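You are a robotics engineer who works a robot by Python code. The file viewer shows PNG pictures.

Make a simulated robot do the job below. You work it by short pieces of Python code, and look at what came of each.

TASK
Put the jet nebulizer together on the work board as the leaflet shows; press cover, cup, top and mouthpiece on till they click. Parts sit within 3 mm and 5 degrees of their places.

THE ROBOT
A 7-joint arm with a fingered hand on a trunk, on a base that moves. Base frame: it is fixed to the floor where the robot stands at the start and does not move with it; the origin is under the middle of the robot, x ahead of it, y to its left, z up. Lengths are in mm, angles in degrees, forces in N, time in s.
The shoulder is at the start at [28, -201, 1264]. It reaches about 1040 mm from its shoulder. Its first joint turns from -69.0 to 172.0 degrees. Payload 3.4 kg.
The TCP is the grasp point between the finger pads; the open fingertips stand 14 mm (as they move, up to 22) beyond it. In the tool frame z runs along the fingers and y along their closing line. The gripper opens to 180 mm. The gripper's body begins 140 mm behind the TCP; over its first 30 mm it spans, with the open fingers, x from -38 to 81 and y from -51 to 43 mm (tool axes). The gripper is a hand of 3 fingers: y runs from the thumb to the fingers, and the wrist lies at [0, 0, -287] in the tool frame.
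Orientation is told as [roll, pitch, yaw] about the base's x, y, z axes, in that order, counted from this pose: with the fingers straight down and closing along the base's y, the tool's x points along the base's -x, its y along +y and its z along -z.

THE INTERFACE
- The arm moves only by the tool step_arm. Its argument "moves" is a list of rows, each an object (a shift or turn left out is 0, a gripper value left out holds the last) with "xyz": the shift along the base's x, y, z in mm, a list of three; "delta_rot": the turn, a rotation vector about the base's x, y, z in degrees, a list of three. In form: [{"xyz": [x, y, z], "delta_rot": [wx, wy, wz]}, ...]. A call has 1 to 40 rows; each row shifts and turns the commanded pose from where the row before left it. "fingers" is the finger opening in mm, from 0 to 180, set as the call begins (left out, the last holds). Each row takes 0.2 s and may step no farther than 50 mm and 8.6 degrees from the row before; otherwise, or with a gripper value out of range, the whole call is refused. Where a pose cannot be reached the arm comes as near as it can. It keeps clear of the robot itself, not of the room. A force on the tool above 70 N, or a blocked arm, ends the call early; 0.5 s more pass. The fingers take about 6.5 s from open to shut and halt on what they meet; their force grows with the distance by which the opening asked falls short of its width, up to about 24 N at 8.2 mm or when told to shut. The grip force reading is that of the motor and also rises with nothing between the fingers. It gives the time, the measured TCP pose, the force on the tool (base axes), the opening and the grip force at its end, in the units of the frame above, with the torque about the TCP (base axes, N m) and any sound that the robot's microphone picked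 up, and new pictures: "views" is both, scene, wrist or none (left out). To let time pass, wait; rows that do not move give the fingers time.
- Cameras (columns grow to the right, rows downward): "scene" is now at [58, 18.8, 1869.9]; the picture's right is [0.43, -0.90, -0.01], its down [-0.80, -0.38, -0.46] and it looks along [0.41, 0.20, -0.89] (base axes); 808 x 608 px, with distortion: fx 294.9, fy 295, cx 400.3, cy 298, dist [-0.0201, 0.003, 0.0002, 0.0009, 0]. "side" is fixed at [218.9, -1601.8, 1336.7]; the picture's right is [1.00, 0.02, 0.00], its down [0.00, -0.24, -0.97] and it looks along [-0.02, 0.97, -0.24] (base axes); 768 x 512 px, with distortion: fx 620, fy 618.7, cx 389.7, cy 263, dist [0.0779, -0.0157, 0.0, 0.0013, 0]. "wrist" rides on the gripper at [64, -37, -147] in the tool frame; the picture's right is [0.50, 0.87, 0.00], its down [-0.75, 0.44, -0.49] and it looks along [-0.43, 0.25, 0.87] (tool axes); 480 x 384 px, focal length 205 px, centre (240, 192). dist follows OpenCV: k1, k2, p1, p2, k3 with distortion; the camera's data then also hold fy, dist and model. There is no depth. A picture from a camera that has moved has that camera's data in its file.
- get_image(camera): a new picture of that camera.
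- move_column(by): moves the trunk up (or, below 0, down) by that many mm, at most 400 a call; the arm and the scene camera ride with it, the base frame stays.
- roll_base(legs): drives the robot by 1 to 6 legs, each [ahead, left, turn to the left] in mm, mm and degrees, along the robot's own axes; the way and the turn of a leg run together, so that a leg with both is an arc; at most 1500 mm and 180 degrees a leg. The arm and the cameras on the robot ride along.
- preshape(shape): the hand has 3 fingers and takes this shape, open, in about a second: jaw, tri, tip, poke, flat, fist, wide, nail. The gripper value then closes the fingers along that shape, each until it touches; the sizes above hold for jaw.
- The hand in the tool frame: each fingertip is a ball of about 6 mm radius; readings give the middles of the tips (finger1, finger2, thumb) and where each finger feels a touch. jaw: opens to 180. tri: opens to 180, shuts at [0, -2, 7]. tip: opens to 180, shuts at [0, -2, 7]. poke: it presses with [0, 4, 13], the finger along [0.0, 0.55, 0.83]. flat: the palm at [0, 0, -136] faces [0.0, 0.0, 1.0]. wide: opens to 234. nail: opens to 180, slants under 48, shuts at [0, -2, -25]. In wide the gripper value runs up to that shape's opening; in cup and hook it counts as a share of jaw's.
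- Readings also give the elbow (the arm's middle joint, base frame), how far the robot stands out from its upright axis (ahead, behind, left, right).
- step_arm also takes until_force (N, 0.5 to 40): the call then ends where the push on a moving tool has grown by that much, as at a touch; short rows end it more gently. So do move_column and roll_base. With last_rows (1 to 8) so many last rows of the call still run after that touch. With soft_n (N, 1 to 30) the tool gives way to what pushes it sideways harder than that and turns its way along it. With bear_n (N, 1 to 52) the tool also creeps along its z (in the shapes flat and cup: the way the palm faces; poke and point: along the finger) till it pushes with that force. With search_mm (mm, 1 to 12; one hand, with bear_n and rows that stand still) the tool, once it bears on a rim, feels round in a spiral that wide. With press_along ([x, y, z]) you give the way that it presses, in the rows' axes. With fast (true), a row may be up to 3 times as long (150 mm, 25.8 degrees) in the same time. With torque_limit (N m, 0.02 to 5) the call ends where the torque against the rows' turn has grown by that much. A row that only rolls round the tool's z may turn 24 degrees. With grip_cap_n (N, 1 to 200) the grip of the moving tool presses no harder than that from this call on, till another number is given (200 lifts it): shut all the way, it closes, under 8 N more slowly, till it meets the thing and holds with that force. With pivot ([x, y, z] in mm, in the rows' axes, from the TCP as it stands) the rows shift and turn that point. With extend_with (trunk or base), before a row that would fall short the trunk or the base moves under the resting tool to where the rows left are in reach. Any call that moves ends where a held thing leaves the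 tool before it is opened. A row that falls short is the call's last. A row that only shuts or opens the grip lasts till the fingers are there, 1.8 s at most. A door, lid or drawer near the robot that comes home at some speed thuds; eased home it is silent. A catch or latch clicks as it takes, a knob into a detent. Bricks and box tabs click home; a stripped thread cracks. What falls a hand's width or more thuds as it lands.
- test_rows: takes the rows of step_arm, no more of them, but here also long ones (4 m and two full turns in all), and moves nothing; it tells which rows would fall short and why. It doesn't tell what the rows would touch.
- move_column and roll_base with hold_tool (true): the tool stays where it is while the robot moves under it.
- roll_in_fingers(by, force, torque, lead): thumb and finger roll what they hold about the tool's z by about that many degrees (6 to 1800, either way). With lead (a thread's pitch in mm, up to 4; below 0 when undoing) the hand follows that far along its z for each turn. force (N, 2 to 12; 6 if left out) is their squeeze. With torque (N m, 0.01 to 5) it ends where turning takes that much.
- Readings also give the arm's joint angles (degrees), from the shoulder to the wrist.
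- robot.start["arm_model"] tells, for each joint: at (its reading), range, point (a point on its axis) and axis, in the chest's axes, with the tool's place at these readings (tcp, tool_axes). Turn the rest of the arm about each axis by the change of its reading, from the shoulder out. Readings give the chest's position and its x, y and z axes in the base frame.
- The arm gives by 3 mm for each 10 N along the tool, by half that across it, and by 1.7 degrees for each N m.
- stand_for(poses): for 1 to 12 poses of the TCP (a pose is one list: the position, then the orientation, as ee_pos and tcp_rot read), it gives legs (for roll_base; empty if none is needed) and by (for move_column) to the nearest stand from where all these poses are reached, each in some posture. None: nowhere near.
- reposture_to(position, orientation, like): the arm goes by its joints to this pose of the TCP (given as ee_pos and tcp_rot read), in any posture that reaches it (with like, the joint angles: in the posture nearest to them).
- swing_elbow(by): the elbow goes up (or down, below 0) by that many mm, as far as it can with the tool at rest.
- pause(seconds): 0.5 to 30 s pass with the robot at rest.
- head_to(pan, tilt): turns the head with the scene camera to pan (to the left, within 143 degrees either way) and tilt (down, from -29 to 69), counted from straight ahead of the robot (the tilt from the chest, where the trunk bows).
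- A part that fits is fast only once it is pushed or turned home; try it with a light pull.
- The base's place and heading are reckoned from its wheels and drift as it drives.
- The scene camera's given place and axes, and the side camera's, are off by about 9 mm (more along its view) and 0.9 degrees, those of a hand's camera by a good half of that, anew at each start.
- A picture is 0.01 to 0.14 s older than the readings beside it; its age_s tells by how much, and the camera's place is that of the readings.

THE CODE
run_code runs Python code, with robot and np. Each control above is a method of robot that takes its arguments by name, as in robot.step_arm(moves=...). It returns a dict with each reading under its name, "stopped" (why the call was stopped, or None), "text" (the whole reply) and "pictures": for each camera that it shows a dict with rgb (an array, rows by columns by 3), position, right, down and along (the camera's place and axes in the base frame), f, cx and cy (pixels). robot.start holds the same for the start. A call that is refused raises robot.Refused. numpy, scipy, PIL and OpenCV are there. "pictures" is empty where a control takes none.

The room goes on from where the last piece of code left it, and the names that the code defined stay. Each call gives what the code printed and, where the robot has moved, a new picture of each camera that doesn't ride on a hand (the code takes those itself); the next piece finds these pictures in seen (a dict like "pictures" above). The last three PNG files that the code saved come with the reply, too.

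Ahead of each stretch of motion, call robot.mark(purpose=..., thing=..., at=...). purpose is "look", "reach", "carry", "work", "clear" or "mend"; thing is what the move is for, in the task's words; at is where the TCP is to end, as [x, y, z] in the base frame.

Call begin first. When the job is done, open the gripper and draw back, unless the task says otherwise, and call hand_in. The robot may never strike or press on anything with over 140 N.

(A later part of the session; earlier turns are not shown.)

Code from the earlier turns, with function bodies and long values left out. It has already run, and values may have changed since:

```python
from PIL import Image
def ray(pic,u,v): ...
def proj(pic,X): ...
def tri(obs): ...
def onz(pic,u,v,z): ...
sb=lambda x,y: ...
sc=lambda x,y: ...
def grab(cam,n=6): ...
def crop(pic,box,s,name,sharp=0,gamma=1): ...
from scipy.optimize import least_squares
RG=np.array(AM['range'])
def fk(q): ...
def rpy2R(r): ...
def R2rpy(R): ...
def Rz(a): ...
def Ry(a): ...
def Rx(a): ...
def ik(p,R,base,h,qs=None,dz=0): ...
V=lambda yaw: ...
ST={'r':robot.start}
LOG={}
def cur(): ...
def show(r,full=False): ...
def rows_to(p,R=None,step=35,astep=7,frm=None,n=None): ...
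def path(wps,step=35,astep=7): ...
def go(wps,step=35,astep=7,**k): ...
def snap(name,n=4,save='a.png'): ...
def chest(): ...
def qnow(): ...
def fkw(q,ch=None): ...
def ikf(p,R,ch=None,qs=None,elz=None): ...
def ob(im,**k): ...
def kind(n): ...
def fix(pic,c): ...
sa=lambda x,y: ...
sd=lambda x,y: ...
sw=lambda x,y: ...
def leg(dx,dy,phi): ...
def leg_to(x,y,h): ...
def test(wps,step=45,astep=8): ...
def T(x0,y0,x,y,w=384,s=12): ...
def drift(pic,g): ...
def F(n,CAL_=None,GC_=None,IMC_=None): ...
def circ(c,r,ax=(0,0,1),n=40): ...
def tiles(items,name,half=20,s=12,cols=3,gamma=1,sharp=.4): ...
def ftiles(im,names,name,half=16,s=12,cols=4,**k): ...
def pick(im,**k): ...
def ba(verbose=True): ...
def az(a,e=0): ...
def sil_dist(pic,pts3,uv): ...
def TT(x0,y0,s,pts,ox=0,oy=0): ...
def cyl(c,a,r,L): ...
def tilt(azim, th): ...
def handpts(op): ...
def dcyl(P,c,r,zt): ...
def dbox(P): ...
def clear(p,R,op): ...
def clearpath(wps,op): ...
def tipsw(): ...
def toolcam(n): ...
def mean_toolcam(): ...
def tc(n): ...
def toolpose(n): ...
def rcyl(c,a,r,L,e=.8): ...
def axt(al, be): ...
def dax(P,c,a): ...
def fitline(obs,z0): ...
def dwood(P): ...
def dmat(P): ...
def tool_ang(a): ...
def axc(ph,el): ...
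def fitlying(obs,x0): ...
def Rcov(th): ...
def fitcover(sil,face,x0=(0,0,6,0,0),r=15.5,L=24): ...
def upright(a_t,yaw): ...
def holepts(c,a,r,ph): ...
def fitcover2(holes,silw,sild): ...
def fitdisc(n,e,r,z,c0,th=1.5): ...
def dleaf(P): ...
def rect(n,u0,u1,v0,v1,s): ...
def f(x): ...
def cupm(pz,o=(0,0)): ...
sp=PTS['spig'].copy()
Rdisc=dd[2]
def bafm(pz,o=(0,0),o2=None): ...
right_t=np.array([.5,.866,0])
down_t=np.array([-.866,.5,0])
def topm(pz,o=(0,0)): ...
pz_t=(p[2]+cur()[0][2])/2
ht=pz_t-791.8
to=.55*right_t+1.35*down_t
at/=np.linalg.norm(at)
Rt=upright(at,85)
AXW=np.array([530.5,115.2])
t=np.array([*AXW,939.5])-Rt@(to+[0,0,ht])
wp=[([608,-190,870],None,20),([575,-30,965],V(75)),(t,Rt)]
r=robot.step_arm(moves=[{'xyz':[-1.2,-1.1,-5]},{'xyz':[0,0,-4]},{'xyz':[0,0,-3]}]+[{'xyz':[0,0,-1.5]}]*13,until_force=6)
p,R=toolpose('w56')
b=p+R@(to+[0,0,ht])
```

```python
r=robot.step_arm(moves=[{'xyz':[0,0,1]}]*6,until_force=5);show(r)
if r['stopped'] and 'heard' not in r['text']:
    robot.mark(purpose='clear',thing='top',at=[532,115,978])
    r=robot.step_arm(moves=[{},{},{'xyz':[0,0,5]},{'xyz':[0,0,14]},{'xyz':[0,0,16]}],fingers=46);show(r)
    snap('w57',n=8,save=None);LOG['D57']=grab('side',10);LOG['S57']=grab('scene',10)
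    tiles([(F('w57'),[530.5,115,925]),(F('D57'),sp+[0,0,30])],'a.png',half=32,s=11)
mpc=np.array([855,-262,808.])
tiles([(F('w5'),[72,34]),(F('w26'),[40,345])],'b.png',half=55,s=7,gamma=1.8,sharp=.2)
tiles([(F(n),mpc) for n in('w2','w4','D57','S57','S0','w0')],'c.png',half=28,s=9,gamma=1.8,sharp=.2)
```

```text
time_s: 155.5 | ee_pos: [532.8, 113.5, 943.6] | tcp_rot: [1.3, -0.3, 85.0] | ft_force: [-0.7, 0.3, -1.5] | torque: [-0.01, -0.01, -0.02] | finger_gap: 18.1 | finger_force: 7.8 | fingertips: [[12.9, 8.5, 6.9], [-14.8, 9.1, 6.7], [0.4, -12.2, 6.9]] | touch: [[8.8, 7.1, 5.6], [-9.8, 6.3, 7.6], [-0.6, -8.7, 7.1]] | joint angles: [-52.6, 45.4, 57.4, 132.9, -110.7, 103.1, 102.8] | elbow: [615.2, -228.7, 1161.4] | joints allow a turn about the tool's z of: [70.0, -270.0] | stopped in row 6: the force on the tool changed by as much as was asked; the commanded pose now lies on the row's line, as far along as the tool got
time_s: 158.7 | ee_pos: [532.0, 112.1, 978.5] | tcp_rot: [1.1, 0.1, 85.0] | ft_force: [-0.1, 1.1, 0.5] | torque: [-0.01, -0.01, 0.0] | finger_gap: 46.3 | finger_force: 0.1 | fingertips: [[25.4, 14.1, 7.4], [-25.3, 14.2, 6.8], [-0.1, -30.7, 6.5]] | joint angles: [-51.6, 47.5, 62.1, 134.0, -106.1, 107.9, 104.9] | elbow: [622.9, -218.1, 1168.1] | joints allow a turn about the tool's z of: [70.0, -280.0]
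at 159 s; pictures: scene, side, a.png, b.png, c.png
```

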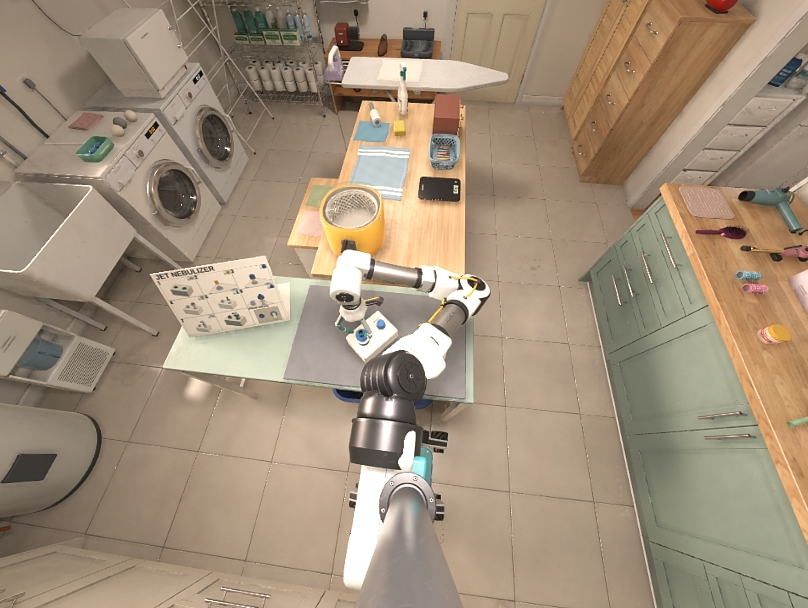

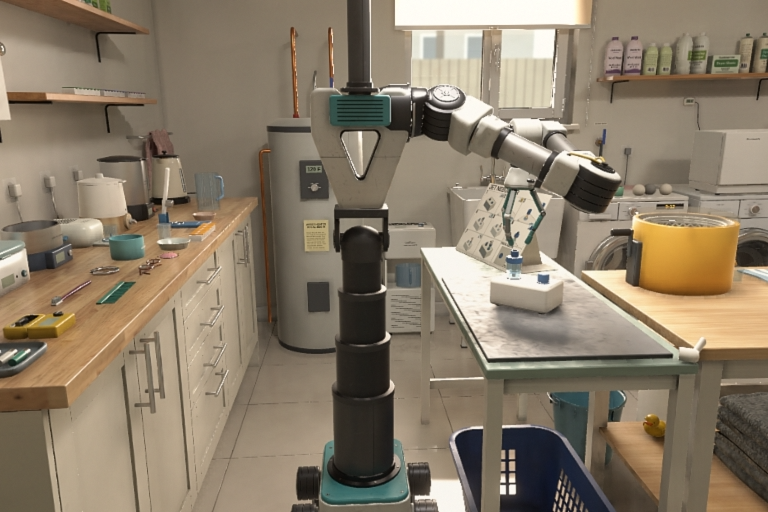

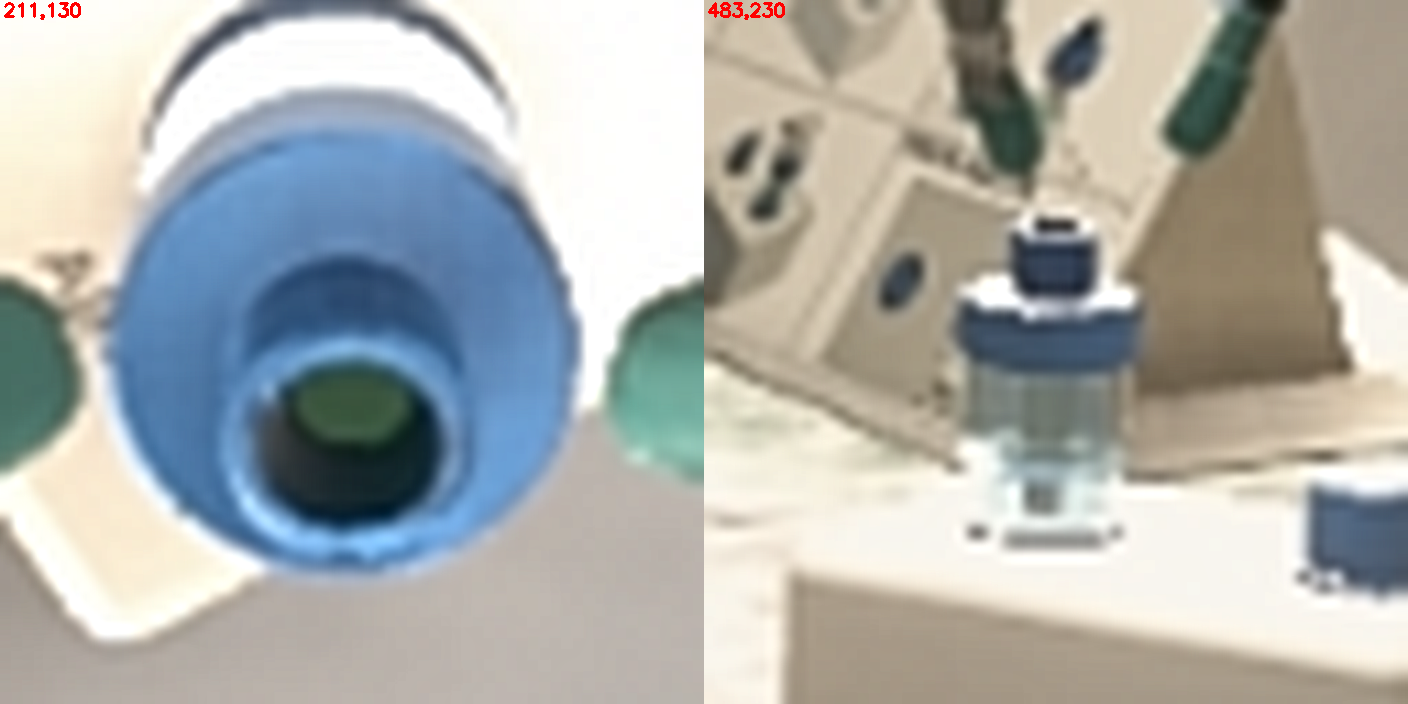

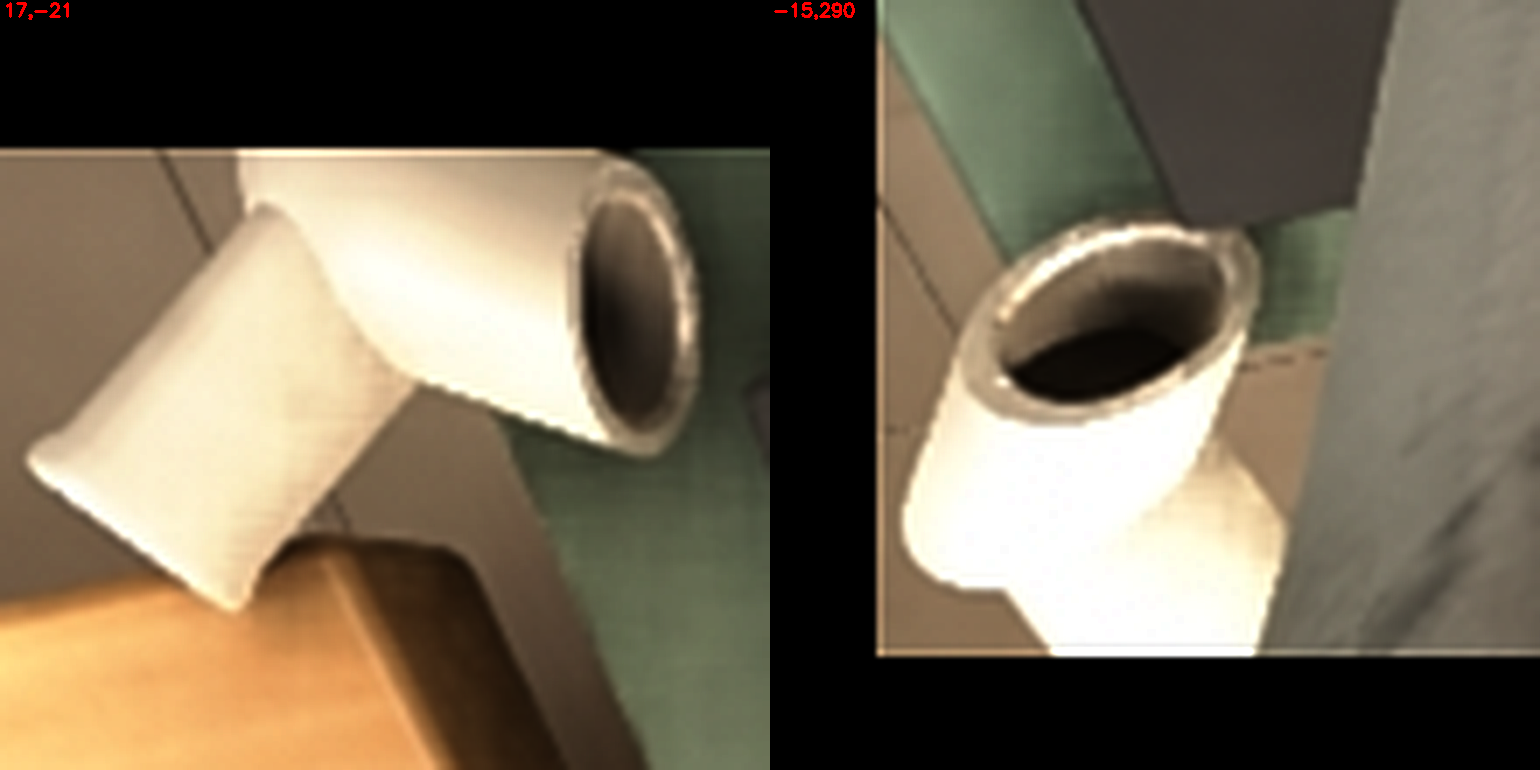

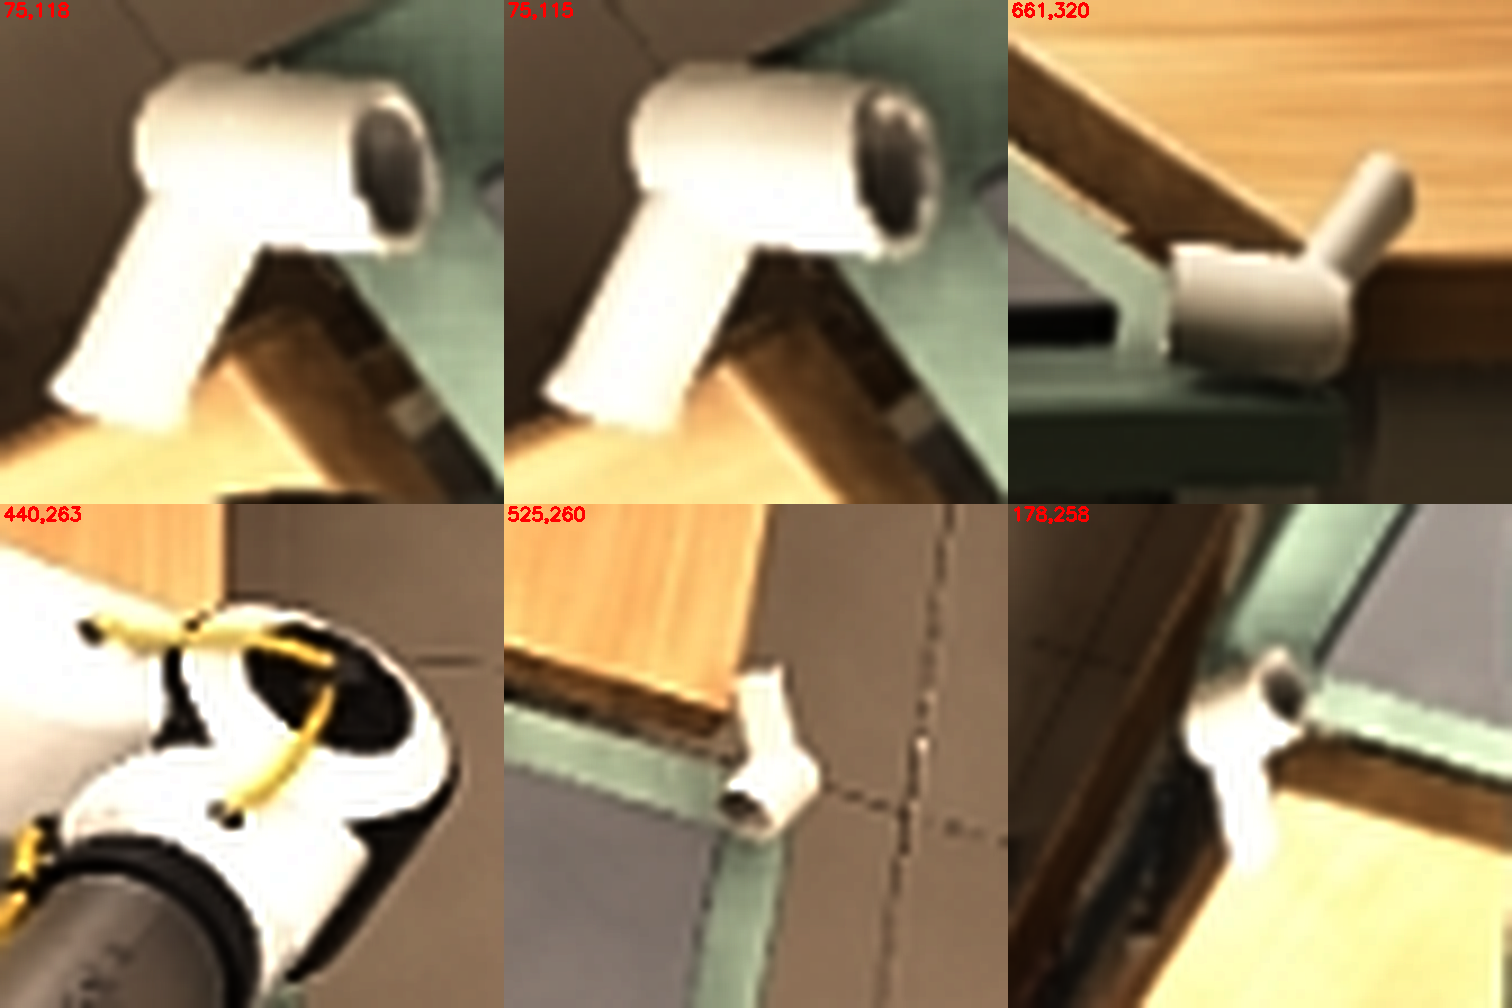

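```python
def mp_parts(g):
    r,L,h0,be,Ls,w,t,ri=g
    body=np.vstack([circ([0,0,.5],r,n=60),circ([0,0,0],r-.5,n=60),circ([0,0,L-1.2],r,n=60),circ([0,0,L],r-1.2,n=60)])
    d=np.array([np.cos(np.radians(be)),0,np.sin(np.radians(be))]);u=np.array([-d[2],0,d[0]]);th=np.linspace(0,2*np.pi,48,endpoint=False)
    ring=lambda s,k=0:np.array([0,0,h0])+s*d+np.outer(np.cos(th),[0,w+k,0])+np.outer(np.sin(th),u*(t+k))
    return {'body':body,'spout':np.vstack([ring(0),ring(Ls)]),'lip':np.vstack([ring(Ls,.5),ring(Ls-2,.8)]),'bore':circ([0,0,0],ri,n=60),'rim':circ([0,0,.2],r-.2,n=60),'cap':circ([0,0,L-.4],r-.4,n=60)}
MO={
'w5':{'body':TT(17,-21,7,[(238,165),(245,200),(430,385),(500,412),(600,445),(655,457),(690,400),(700,320),(683,225),(640,168)]),'spout':TT(17,-21,7,[(225,235),(140,335),(70,420),(405,405),(340,482),(280,552)]),'lip':TT(17,-21,7,[(27,458),(80,508),(150,560),(232,612)]),'bore':TT(17,-21,7,[(610,197),(585,250),(585,340),(615,410),(645,432),(675,370),(677,290),(650,220)])},
'w26':{'body':TT(-15,290,7,[(945,380),(920,455),(903,525),(930,575),(985,588),(1240,365),(1220,420),(1260,275),(1220,230),(1110,218),(1020,262),(970,325)],770),'spout':TT(-15,290,7,[(1015,600),(1045,645),(1230,455),(1275,510)],770),'bore':TT(-15,290,7,[(1000,350),(1030,392),(1085,403),(1170,370),(1222,300),(1200,250),(1130,242),(1050,282)],770)},
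'w4':{'body':TT(75,115,9,[(632,150),(645,100),(690,66),(760,70),(850,82),(905,100),(938,170),(925,235),(880,257),(780,248)],504),'spout':TT(75,115,9,[(635,215),(600,290),(565,365),(745,270),(715,340),(695,385)],504),'lip':TT(75,115,9,[(543,398),(600,422),(670,430)],504)},
'D57':{'body':TT(661,320,9,[(1190,243),(1280,252),(1349,300),(1346,350),(1315,382),(1250,376),(1190,368),(1170,330),(1172,270)],1008),'spout':TT(661,320,9,[(1315,237),(1345,192),(1360,275),(1395,235)],1008),'lip':TT(661,320,9,[(1378,152),(1405,166),(1415,200)],1008)},
'S0':{'body':TT(525,260,9,[(720,800),(735,780),(820,775),(800,812),(765,838)],504,504),'spout':TT(525,260,9,[(742,720),(788,715)],504,504),'lip':TT(525,260,9,[(738,678),(760,668),(780,666)],504,504)}}
def mpose(x): # az, el of the axis, roll of the spout above the horizontal
    a=az(x[3],x[4]);h=az(x[3]+90);v=np.cross(a,h);s_=np.cos(np.radians(x[5]))*h+np.sin(np.radians(x[5]))*v
    return np.array(x[:3]),np.stack([s_,np.cross(a,s_),a],1)
names=list(MO)
def f(x):
    o,M=mpose(x);G=mp_parts(x[6:14]);r=[]
    for i,n in enumerate(names):
        P=FF[n];off=x[14+2*i:16+2*i]
        r+=[sil_dist(P,G[k]@M.T+o,e+off)/.35 for k,e in MO[n].items()]+[off/.8]
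    return np.concatenate(r)
FF={n:F(n) for n in names}
s=least_squares(f,np.r_[831,-266,796,-25,0,35,14.7,38,26,25,50,12,6.5,11.2,np.zeros(10)]);print(s.x,np.sqrt(np.mean(s.fun**2)))
MX=s.x[:6].copy();MG=s.x[6:14].copy();o,M=mpose(MX);G=mp_parts(MG)
mk=[(G[k]@M.T+o)[::2] for k in('body','lip','spout')]
tiles([(F('w5'),[72,34],mk),(F('w26'),[40,345],mk)],'b.png',half=55,s=7,gamma=1.8,sharp=.2)
tiles([(F(n),mpc,mk) for n in('w2','w4','D57','S8','S0','w0')],'c.png',half=28,s=9,gamma=1.8,sharp=.2)
print('wood corner',tri([(F('w5'),17+325/7,-21+556/7),(F('w4'),75+(727-504)/9,115+360/9),(F('S0'),525+(732-504)/9,260+(712-504)/9),(F('D57'),661+(1335-1008)/9,320+262/9)]),onz(F('w5'),17+325/7,-21+556/7,796))
print('green right edge',[onz(F('w51'),x/2.5,y/2.5,780) for x,y in((20,103),(600,106),(1190,109))],onz(F('D57'),661+(1345-1008)/9,320+392/9,780))
print('closed end',o+M[:,2]*MG[1],'tip',(G['lip']@M.T+o).mean(0),(G['lip']@M.T+o).min(0))
```

```text
[ 831.7 -266.6  795.7  -22.1   -1.5   30.7   15.3   35.1   27.8   19.2
   50.3   12.1    6.5   11.2   -0.6   -1.     0.8   -0.4    0.2   -0.6
   -0.9   -0.    -0.4   -0.4] 1.100232668550764
wood corner (array([ 879.9, -246.1,  798.3]), [2.0730652422523335, 1.0431695280454953, 2.793007818213009, 0.5644988171049194]) [ 882.9 -244.7  796. ]
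green right edge [array([ 829.1, -291.3,  780. ]), array([ 624.3, -310.3,  780. ]), array([ 414. , -329.9,  780. ])] [ 866.7 -286.   780. ]
closed end [ 864.3 -279.8  794.7] tip [ 888.2 -246.3  818.2] [ 881.6 -254.6  806.6]
at 159 s; pictures: b.png, c.png
```

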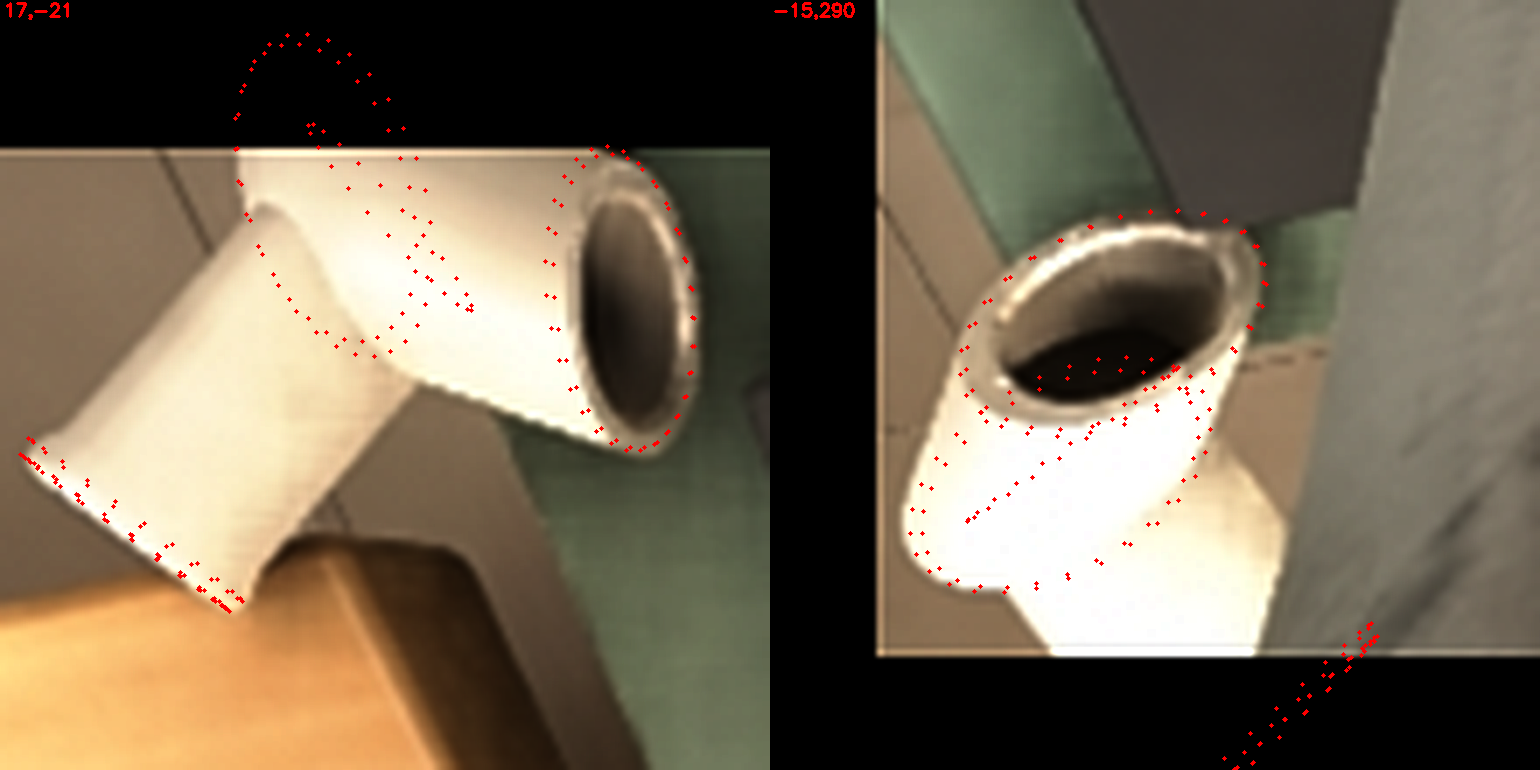

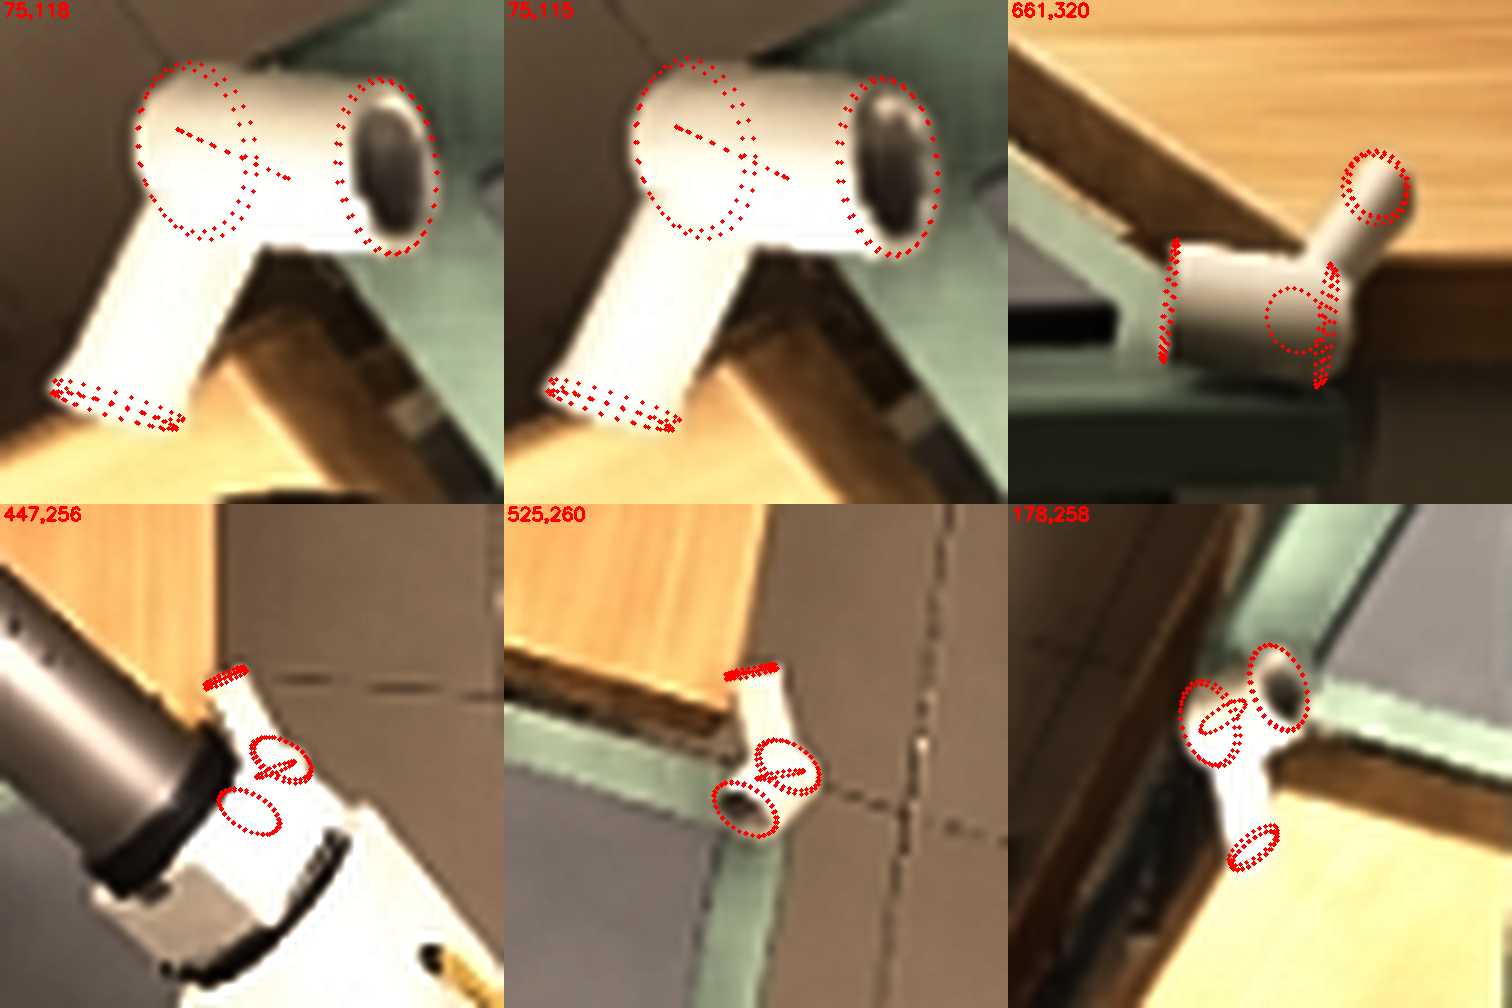

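```python
import inspect
S=grab('scene',6);D=grab('side',6)
Image.fromarray(S['rgb']).resize((1616,1216),Image.LANCZOS).save('s.png')
Image.fromarray(D['rgb']).resize((1536,1024),Image.LANCZOS).save('d.png')
o,M=mpose(MX)
pp=[p@M.T+o for k,p in mp_parts(MG).items() if k in('rim','cap','lip')]
items=[]
for k in LOG:
    if k[0]=='w':
        c=F(k); u=proj(c,o+M[:,2]*20)[0]; d=(o-np.array(c['position']))
        if d@c['along']>0 and 10<u[0]<470 and 10<u[1]<374: print(k,u.round(),np.linalg.norm(d).round(),np.array(c['position']).round())
print(ST['r']['text'])
```

```text
w0 [204. 281.] 726.0 [ 288. -465. 1233.]
w1 [117. 168.] 452.0 [ 572. -314. 1162.]
w2 [106. 136.] 394.0 [ 618. -289. 1126.]
w3 [106. 135.] 393.0 [ 621. -290. 1127.]
w4 [105. 132.] 392.0 [ 621. -289. 1126.]
w5 [83. 14.] 261.0 [ 717. -218. 1025.]
w26 [ 31. 348.] 315.0 [ 608. -128.  968.]
time_s: 158.7
ee_pos: [532.0, 112.1, 978.5]
tcp_rot: [1.1, 0.1, 85.0]
ft_force: [-0.1, 1.1, 0.5]
torque: [-0.01, -0.01, 0.0]
finger_gap: 46.3
finger_force: 0.1
shape: jaw
fingertips: [[25.4, 14.1, 7.4], [-25.3, 14.2, 6.8], [-0.1, -30.7, 6.5]]
joint angles: [-51.6, 47.5, 62.1, 134.0, -106.1, 107.9, 104.9]
elbow: [622.9, -218.1, 1168.1]
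joints allow a turn about the tool's z of: [70.0, -280.0]
trunk travel left (down, up): [-432.0, 111.0]
robot x, y, heading: [108.5, -101.0, 94.5]
stands out: [286.0, 275.0, 256.0, 593.0]
chest position: [115.5, -98.7, 1325.0]
chest axes: [[-0.0801, 0.9968, -0.0073], [-0.9968, -0.08, 0.0057], [0.0051, 0.0078, 1.0]]
head pan, tilt: [-84.0, 61.9]
at 159 s; pictures: s.png, d.png
```

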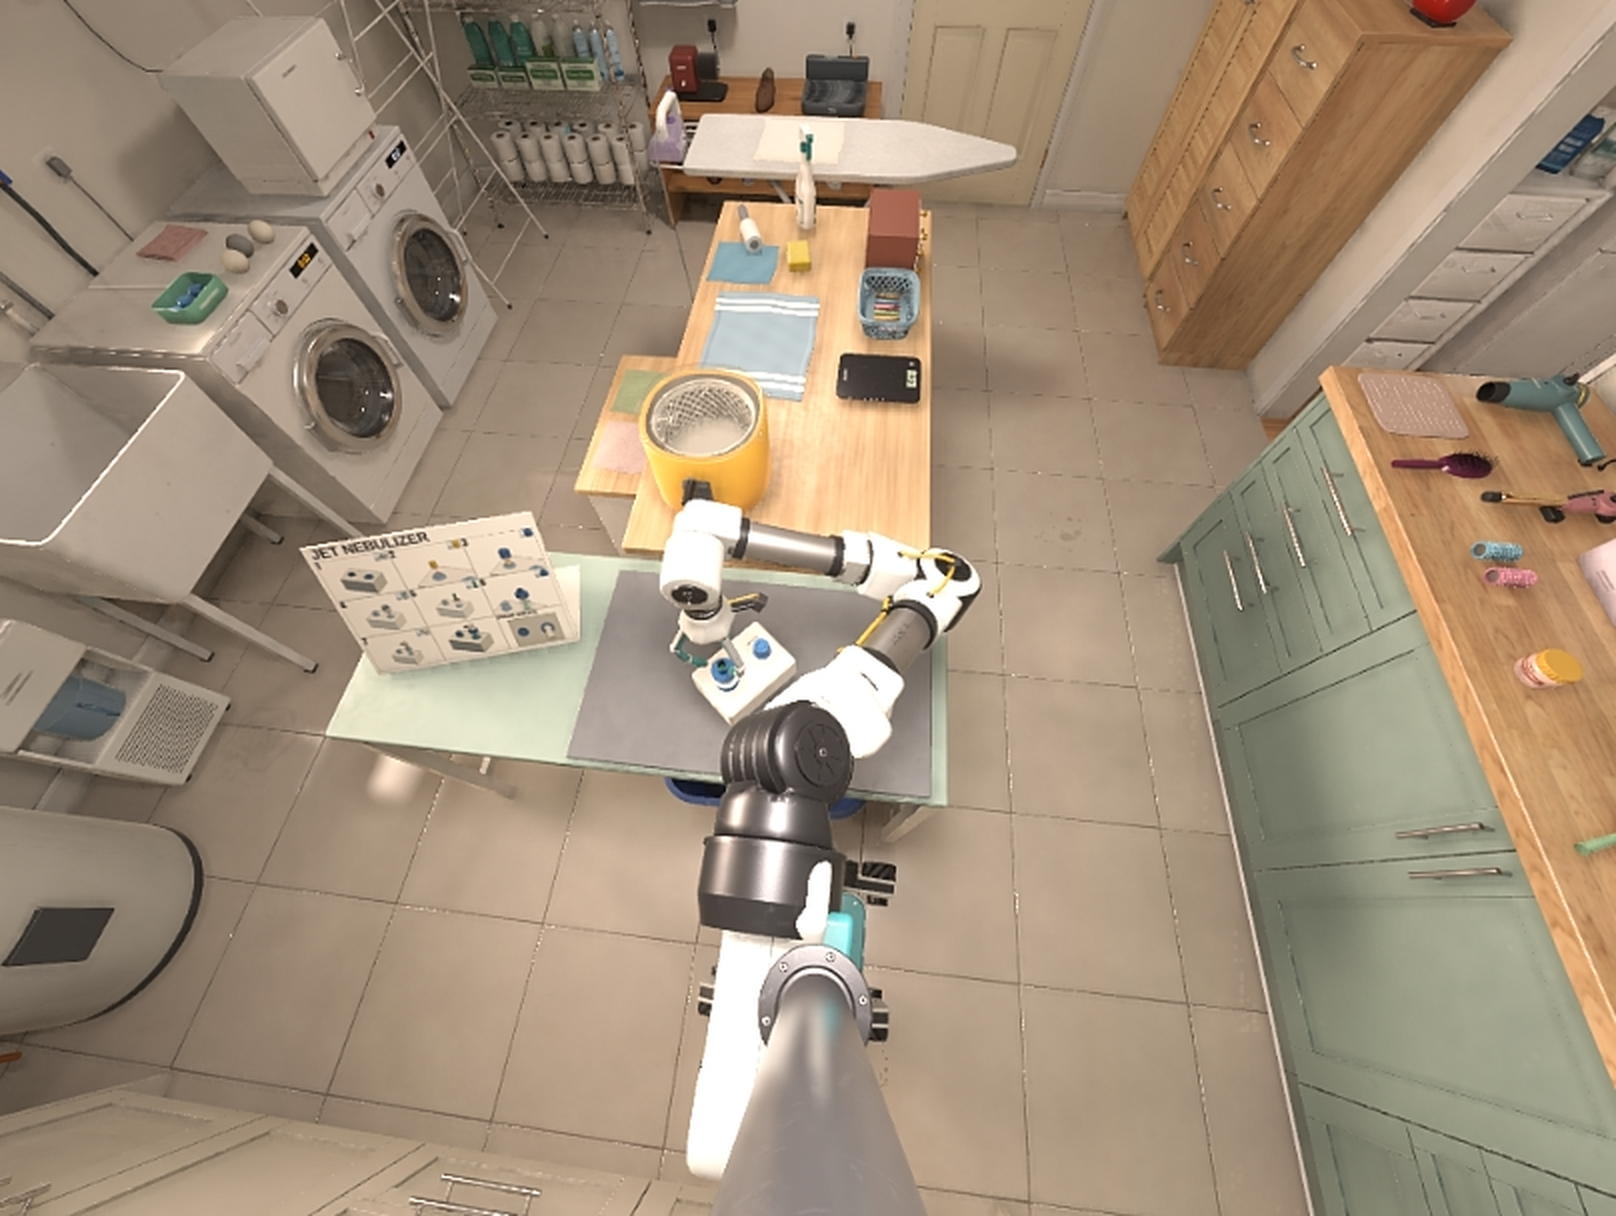

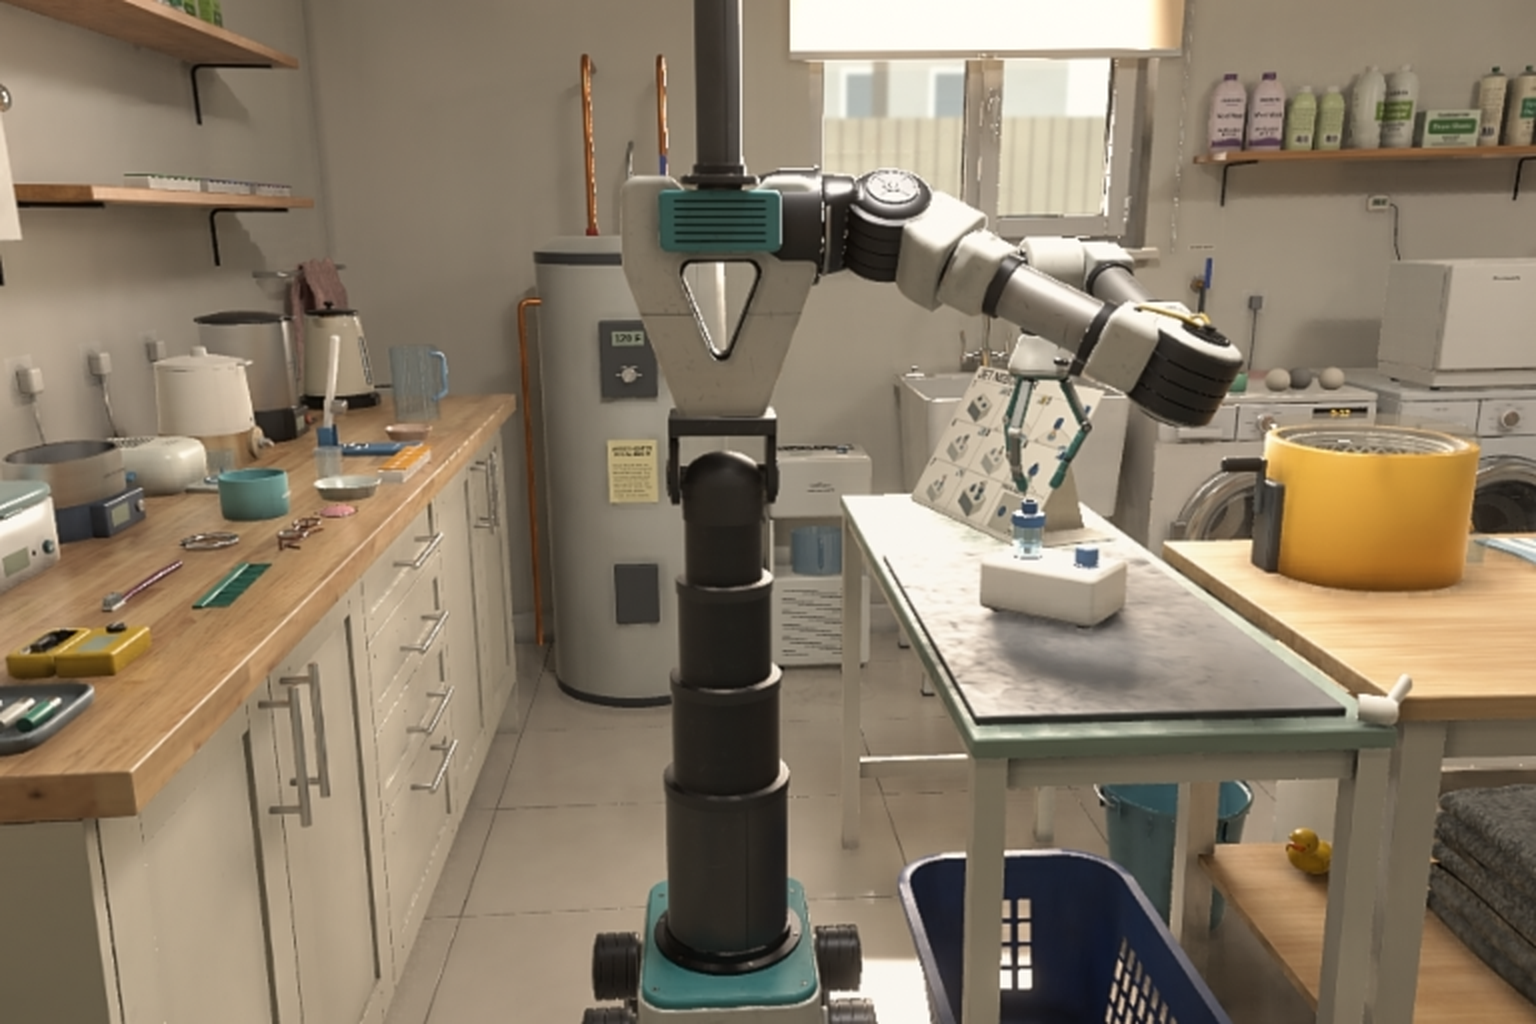

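```python
LOG['D58']=D;LOG['S58']=S
tiles([(F(k),o+M[:,2]*25+M[:,0]*10) for k in ('w0','w1','w2','w5','w26','D57')],'a.png',half=32,s=8,cols=3)
tiles([(F(k),o+M[:,2]*25+M[:,0]*10,pp) for k in ('w0','w1','w2','w5','w26','D57')],'b.png',half=32,s=8,cols=3)
crop(S,(140,245,300,345),9,'c.png',.5)
print(RG)
```

```text
[[ -66.  170.]
 [ -23.  147.]
 [-147.  147.]
 [   2.  144.]
 [-164.  164.]
 [-115.  115.]
 [-172.  172.]]
at 159 s; pictures: a.png, b.png, c.png
```

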